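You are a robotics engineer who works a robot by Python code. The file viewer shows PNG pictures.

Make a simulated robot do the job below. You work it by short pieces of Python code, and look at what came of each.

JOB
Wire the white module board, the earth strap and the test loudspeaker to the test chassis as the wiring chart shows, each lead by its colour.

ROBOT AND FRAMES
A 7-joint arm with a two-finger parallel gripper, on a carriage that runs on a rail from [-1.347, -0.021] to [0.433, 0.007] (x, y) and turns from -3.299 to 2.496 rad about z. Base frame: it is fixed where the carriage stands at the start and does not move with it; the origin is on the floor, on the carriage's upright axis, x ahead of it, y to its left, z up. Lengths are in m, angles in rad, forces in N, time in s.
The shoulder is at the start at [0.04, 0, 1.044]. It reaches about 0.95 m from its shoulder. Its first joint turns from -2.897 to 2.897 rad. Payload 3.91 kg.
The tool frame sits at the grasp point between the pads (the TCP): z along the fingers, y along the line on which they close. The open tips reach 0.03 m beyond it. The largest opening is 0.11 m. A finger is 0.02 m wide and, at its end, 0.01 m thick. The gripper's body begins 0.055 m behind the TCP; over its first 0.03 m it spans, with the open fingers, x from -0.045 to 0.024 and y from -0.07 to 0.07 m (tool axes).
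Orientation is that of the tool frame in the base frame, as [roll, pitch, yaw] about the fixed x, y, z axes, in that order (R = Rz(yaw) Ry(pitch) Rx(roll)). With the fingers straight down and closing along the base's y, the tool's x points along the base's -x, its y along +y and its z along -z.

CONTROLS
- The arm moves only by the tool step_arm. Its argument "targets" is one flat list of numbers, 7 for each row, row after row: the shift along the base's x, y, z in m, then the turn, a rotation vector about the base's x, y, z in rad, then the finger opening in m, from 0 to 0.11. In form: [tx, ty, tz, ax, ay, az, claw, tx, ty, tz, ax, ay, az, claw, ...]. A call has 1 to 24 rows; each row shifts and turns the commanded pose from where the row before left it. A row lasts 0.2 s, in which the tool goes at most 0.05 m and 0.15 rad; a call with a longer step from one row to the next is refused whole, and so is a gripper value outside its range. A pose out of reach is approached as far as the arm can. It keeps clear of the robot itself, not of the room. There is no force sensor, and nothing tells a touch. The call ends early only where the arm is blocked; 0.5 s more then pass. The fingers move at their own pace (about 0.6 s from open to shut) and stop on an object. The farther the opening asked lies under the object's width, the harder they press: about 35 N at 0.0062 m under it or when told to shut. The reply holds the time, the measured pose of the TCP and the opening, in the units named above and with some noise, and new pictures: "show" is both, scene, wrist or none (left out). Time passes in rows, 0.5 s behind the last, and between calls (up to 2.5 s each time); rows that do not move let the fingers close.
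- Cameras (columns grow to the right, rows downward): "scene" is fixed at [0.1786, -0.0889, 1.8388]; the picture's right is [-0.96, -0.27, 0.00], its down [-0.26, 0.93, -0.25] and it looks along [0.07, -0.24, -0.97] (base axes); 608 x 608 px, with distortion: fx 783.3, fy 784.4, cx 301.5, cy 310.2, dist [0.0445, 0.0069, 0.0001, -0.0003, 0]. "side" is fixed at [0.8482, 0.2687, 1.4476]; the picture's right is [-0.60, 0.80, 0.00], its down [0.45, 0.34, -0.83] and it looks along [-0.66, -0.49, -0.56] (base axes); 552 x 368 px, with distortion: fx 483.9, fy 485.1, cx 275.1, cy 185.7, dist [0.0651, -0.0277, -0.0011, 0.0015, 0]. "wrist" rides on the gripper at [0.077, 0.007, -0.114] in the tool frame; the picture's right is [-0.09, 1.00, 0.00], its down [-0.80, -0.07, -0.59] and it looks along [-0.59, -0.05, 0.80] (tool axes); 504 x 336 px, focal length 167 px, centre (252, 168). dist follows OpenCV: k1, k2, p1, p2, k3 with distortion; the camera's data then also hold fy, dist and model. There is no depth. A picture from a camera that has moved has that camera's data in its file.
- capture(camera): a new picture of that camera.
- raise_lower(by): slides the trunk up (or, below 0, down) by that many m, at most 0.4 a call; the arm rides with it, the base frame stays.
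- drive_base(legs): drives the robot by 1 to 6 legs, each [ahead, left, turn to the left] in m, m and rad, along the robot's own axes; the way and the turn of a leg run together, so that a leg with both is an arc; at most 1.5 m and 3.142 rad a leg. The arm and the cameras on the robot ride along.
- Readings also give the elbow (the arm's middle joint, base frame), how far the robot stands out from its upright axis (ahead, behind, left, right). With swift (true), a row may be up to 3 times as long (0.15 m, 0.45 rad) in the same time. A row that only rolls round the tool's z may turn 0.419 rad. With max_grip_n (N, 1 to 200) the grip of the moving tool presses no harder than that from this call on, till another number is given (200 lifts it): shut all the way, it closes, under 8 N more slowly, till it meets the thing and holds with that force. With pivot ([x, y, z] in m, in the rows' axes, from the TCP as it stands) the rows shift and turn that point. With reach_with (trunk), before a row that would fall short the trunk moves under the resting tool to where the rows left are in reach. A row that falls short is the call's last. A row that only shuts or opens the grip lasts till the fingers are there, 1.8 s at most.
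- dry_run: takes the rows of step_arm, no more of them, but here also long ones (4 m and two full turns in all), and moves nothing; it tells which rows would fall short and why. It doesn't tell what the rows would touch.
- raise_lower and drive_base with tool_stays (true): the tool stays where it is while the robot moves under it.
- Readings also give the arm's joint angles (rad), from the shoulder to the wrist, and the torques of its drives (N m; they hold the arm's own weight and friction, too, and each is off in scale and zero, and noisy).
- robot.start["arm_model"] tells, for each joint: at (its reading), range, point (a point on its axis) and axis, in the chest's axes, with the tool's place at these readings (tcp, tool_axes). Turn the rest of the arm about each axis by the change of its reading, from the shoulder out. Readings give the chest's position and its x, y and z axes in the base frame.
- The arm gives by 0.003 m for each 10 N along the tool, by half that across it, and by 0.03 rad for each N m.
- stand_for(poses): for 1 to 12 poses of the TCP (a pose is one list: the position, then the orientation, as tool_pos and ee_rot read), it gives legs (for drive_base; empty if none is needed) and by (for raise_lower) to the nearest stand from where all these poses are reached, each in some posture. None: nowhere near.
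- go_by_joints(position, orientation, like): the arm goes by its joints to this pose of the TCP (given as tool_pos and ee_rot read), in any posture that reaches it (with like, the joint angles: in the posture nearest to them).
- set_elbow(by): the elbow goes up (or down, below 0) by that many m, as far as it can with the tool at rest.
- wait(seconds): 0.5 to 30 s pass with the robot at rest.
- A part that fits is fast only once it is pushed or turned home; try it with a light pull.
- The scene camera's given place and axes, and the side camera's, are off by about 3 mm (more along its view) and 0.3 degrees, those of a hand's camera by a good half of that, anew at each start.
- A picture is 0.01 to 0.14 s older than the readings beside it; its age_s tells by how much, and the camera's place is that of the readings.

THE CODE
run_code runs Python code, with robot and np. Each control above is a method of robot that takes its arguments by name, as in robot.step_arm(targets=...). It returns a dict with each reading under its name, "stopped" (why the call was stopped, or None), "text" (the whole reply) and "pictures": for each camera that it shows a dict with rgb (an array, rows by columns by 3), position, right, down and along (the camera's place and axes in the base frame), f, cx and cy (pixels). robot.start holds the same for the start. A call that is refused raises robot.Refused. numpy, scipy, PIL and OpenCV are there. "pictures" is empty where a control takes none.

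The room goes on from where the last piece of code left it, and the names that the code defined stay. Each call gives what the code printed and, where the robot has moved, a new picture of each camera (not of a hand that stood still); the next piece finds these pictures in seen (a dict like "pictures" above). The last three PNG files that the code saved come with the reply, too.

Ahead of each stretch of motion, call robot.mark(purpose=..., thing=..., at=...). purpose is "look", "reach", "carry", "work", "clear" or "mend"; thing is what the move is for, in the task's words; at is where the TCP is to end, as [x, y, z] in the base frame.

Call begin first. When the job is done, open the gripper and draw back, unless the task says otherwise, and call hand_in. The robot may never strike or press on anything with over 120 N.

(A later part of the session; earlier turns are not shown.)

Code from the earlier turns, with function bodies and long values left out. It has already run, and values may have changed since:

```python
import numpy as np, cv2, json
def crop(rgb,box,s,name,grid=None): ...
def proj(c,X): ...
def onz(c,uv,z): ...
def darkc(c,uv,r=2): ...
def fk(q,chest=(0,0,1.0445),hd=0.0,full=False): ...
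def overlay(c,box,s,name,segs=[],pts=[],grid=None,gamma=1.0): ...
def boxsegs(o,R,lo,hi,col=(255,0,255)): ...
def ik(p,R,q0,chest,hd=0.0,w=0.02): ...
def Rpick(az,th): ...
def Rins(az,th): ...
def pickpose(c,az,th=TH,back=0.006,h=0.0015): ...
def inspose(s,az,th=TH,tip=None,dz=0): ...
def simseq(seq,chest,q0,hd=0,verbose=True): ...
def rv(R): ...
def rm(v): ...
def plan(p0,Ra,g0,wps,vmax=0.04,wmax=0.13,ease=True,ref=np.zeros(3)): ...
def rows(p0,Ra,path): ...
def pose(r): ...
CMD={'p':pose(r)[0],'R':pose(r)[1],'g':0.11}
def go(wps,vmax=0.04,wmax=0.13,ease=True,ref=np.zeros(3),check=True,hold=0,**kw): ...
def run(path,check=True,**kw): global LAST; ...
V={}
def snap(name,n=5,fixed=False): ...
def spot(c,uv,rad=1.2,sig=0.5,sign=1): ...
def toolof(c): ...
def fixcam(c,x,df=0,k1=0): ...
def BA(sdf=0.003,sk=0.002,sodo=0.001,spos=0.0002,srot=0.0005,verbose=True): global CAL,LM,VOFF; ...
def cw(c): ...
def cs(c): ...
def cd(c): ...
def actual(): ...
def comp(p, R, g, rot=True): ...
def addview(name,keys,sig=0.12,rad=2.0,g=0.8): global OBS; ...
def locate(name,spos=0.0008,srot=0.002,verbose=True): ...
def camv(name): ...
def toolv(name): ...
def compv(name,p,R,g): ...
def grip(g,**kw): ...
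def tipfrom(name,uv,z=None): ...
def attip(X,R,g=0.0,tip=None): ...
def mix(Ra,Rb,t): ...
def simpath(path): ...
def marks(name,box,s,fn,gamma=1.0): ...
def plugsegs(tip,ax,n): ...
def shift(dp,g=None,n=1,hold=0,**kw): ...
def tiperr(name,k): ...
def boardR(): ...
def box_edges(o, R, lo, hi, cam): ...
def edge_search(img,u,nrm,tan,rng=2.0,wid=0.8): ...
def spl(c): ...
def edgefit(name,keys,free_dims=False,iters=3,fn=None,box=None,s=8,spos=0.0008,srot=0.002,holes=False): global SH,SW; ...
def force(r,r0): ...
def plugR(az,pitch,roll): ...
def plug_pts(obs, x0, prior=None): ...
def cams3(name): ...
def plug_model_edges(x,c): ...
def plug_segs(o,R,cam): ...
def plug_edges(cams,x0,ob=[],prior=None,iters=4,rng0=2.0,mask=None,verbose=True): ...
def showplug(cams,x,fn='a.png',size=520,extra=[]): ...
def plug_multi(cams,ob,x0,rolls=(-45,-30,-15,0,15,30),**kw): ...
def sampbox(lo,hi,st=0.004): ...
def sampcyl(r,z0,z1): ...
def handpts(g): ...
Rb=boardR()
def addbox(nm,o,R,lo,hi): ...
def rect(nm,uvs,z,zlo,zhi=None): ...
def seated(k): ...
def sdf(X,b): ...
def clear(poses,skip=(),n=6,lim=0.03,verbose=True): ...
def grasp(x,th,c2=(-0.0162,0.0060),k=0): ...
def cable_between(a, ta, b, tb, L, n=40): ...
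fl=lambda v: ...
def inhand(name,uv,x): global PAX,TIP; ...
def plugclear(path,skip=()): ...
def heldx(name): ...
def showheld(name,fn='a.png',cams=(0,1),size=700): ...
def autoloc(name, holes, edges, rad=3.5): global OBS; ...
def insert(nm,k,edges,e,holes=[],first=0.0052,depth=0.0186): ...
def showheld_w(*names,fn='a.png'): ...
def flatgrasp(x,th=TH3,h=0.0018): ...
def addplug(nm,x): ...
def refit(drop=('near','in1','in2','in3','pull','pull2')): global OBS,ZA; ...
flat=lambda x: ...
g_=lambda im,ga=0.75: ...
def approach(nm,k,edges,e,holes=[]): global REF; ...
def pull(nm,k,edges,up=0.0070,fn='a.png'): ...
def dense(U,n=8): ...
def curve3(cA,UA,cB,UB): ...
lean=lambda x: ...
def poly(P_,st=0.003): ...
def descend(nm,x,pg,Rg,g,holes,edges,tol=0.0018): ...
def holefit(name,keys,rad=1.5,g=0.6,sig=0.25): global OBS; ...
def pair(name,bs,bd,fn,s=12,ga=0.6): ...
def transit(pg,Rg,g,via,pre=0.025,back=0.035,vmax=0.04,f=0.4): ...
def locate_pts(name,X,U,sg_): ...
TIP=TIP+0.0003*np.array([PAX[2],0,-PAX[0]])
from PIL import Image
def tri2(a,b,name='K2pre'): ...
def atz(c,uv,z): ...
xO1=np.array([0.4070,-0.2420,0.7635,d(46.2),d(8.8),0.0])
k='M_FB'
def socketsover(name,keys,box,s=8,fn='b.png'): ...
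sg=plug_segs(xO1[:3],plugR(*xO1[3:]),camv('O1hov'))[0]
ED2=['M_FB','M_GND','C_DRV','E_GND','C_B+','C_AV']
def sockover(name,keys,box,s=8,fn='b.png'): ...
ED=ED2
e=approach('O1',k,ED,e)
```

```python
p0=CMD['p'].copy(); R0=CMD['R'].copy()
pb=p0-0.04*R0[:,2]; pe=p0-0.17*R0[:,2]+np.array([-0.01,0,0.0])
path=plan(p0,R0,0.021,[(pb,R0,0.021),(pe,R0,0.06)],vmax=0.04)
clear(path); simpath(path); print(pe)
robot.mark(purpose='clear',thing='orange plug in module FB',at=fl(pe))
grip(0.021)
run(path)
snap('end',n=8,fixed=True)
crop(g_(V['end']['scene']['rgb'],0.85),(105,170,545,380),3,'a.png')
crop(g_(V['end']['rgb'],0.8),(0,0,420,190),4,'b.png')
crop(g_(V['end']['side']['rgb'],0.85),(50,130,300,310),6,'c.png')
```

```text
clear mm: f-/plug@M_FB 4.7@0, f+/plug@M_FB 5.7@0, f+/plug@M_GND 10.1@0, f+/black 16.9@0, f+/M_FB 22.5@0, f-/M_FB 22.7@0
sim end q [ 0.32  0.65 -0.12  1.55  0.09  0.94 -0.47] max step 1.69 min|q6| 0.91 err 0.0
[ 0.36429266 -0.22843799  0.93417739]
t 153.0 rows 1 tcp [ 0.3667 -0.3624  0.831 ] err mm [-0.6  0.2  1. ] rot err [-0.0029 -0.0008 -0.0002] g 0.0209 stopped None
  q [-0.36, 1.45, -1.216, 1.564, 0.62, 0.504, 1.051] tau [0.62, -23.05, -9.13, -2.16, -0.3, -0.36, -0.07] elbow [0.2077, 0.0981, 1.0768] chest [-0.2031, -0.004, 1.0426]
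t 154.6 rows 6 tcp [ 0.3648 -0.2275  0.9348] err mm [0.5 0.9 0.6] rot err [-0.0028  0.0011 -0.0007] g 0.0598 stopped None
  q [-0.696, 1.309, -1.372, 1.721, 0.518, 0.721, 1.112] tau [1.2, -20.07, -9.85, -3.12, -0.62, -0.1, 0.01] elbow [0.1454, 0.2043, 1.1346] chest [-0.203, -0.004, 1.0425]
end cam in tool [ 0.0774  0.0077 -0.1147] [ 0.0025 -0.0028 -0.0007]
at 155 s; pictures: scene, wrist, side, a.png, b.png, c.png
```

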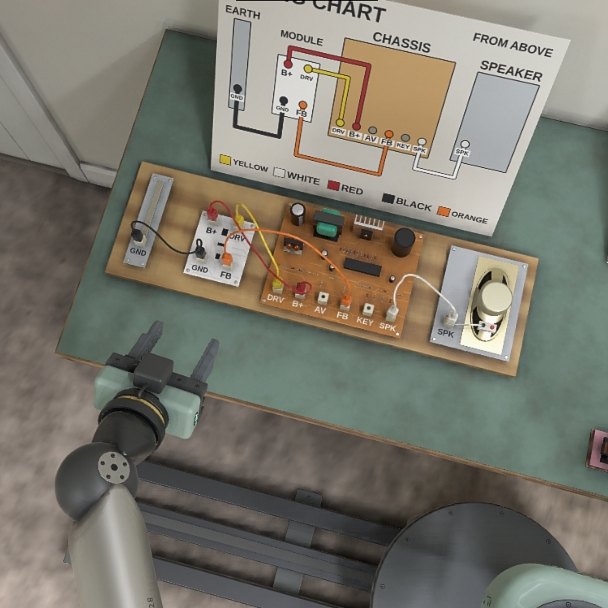

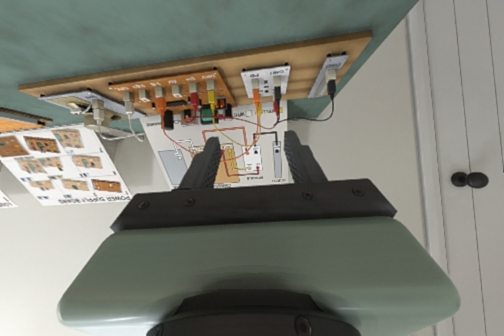

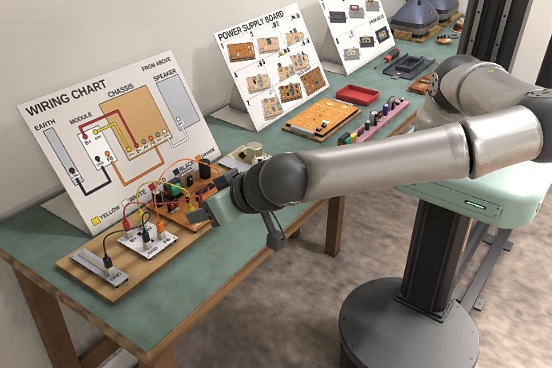

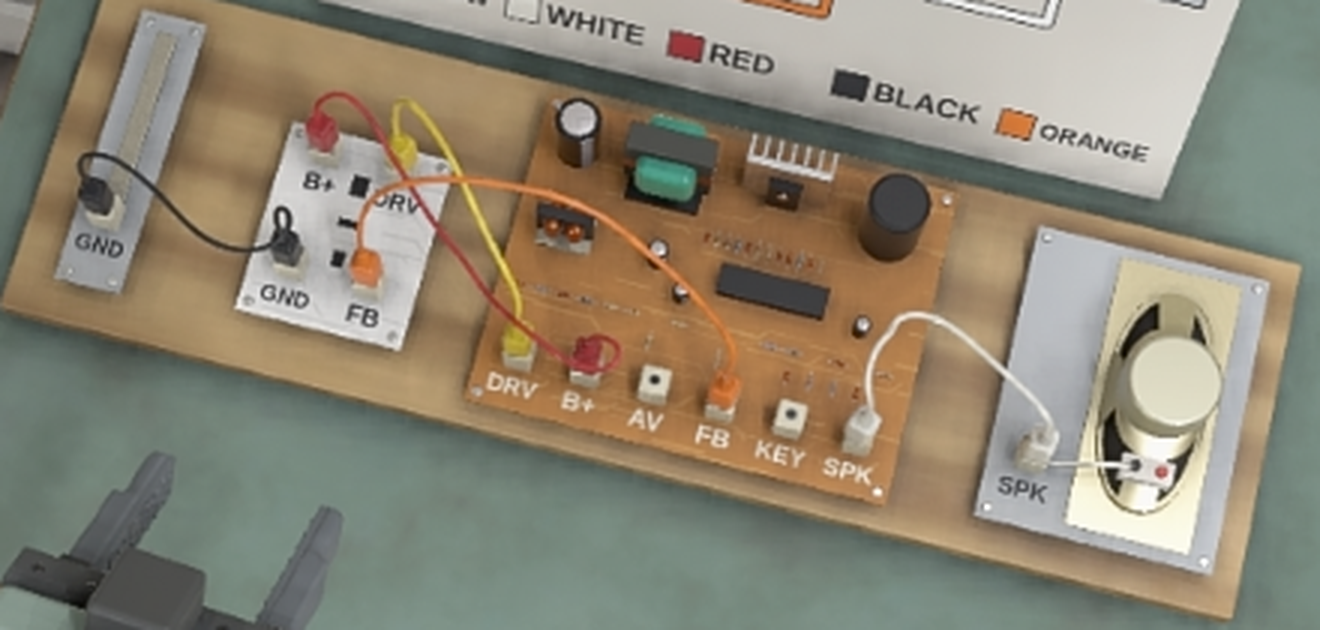

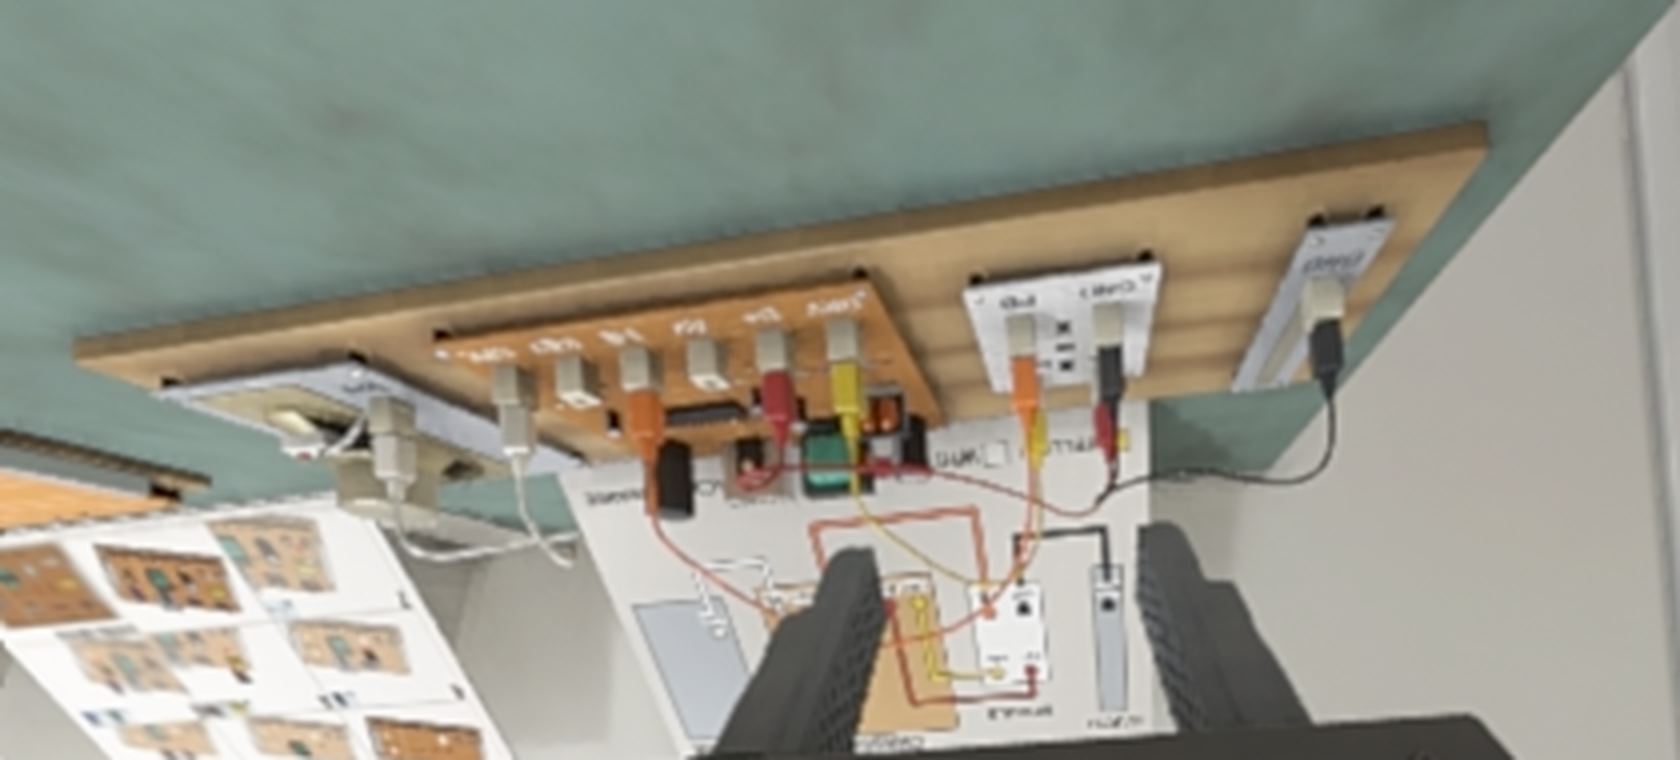

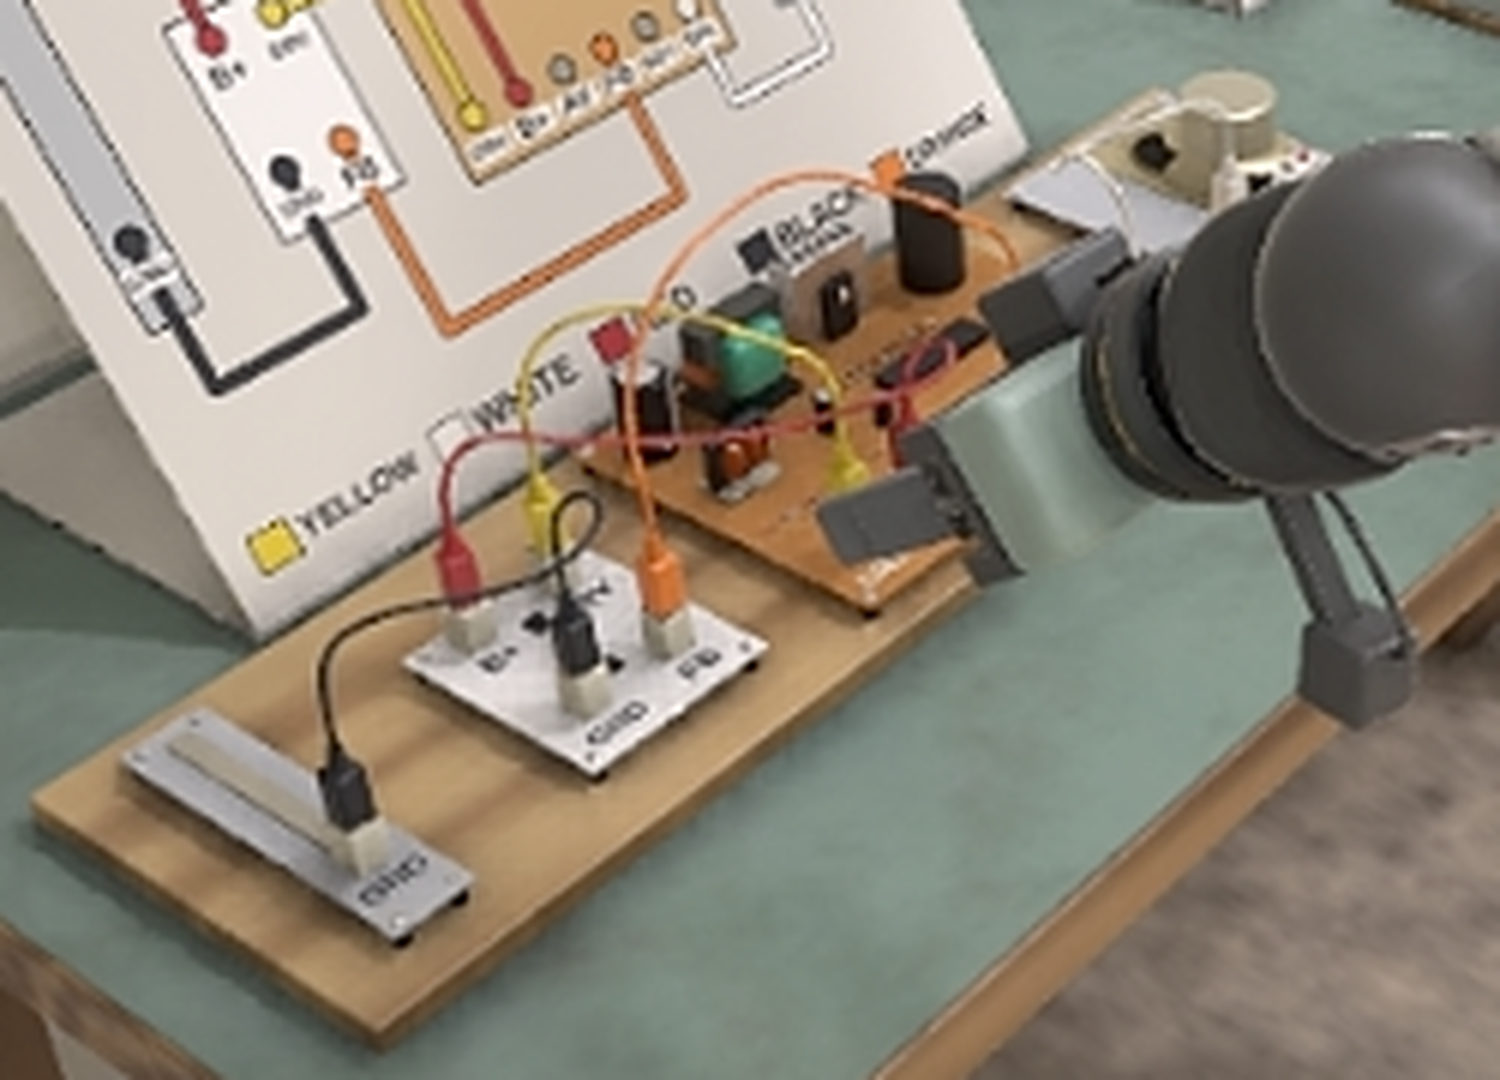

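```python
s0=robot.start['pictures']
W=Image.new('RGB',(1216,608+368))
W.paste(Image.fromarray(s0['scene']['rgb']),(0,0)); W.paste(Image.fromarray(V['end']['scene']['rgb']),(608,0))
if 'side' in s0: W.paste(Image.fromarray(s0['side']['rgb']),(0,608))
W.paste(Image.fromarray(V['end']['side']['rgb']),(608,608))
W.save('a.png')
crop(V['end']['scene']['rgb'],(110,0,580,380),3,'b.png')
```

```text
at 155 s; pictures: a.png, b.png
```

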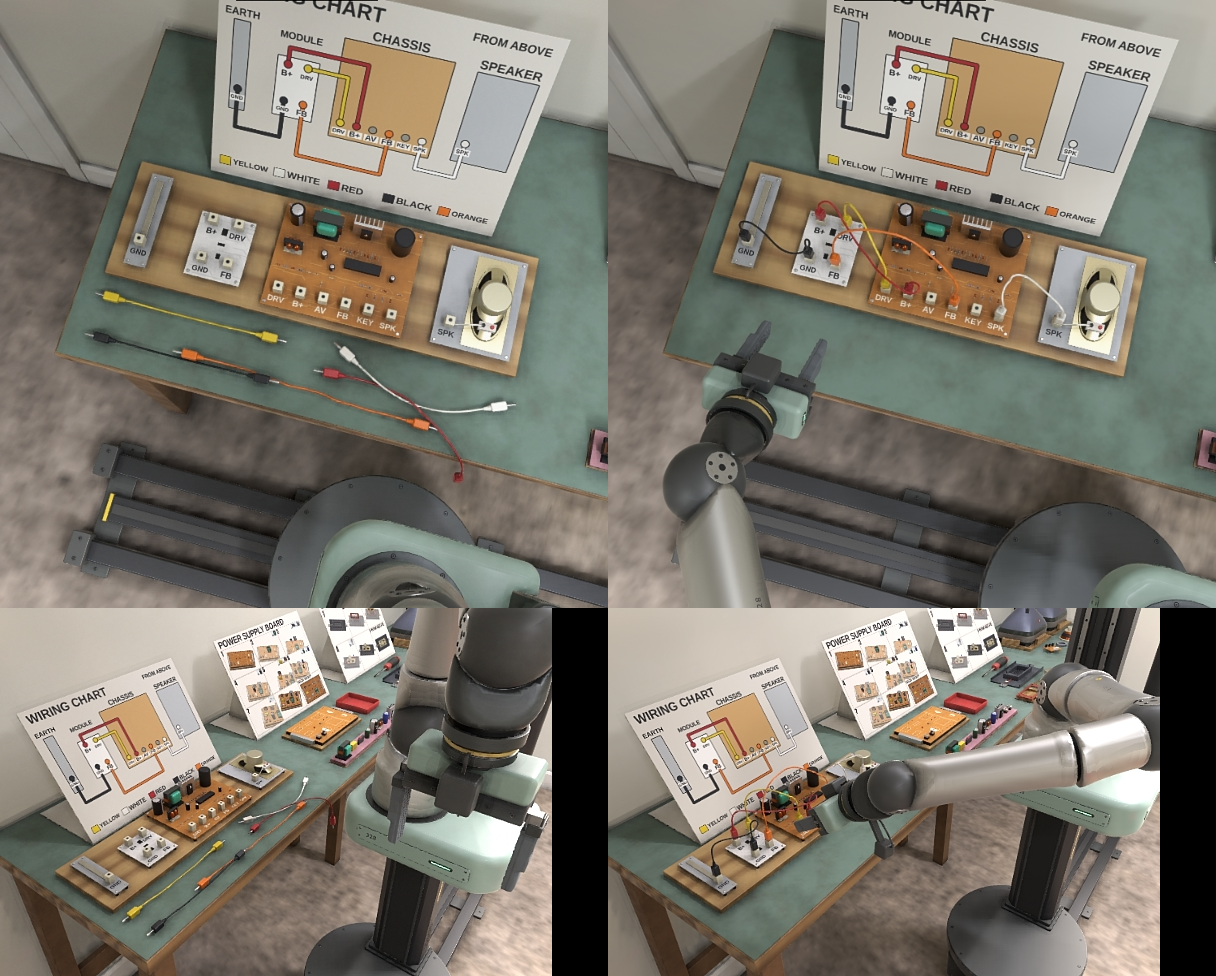

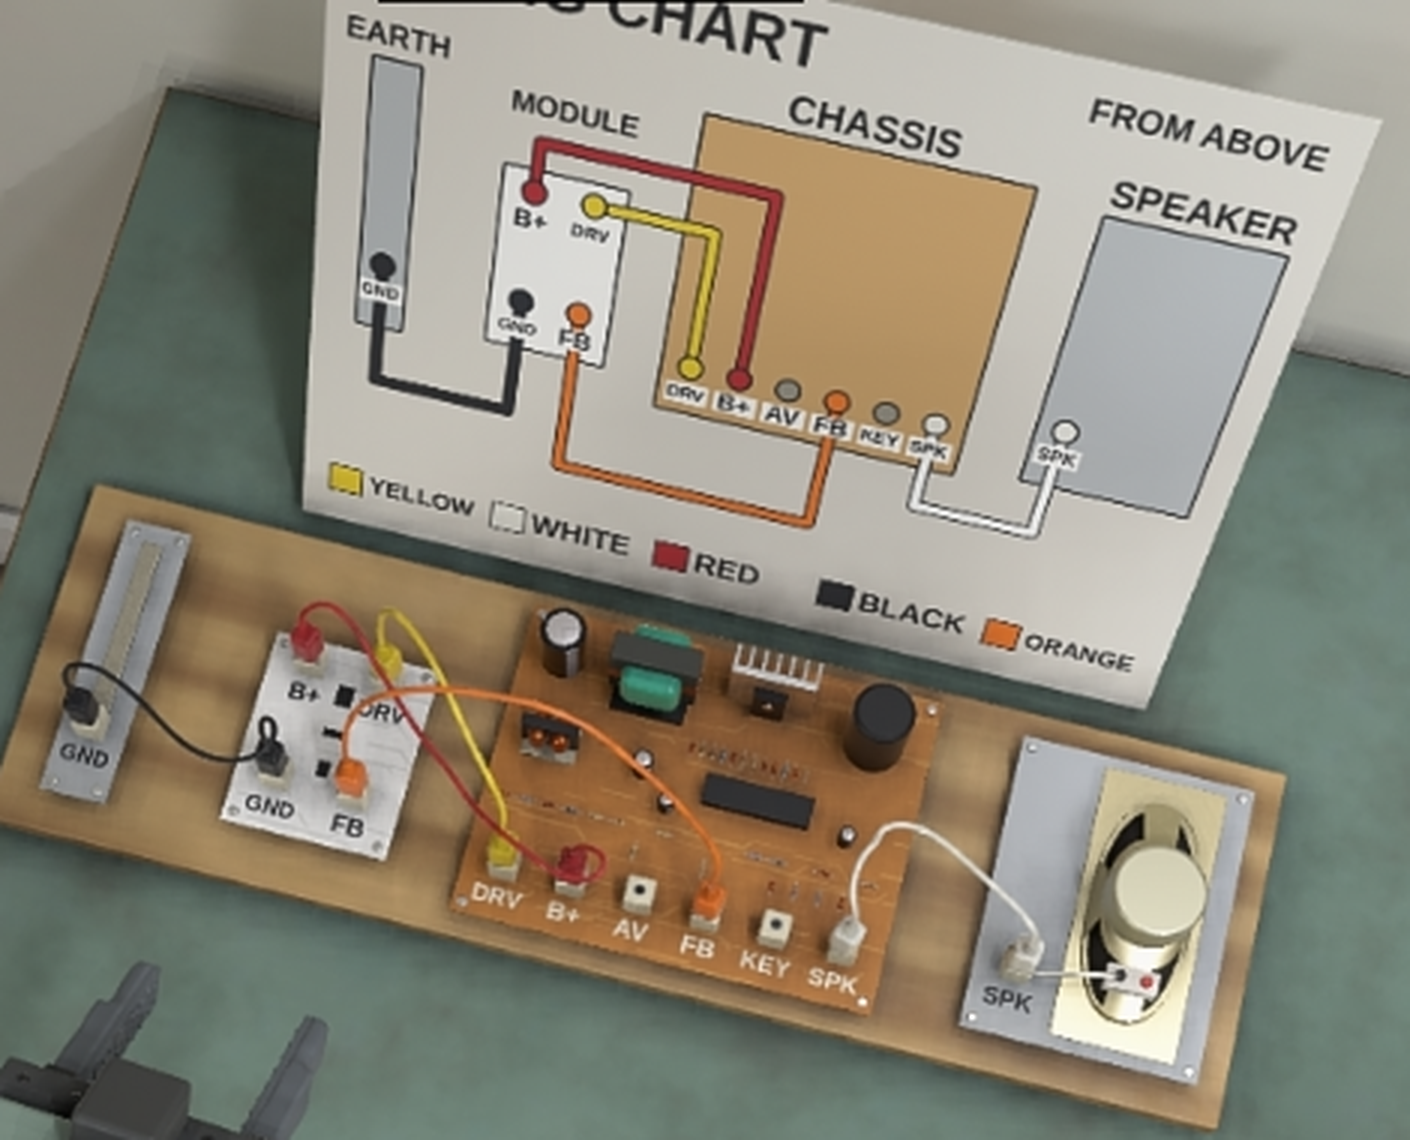

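Request:
hand_in()

```text
Handed in.
```

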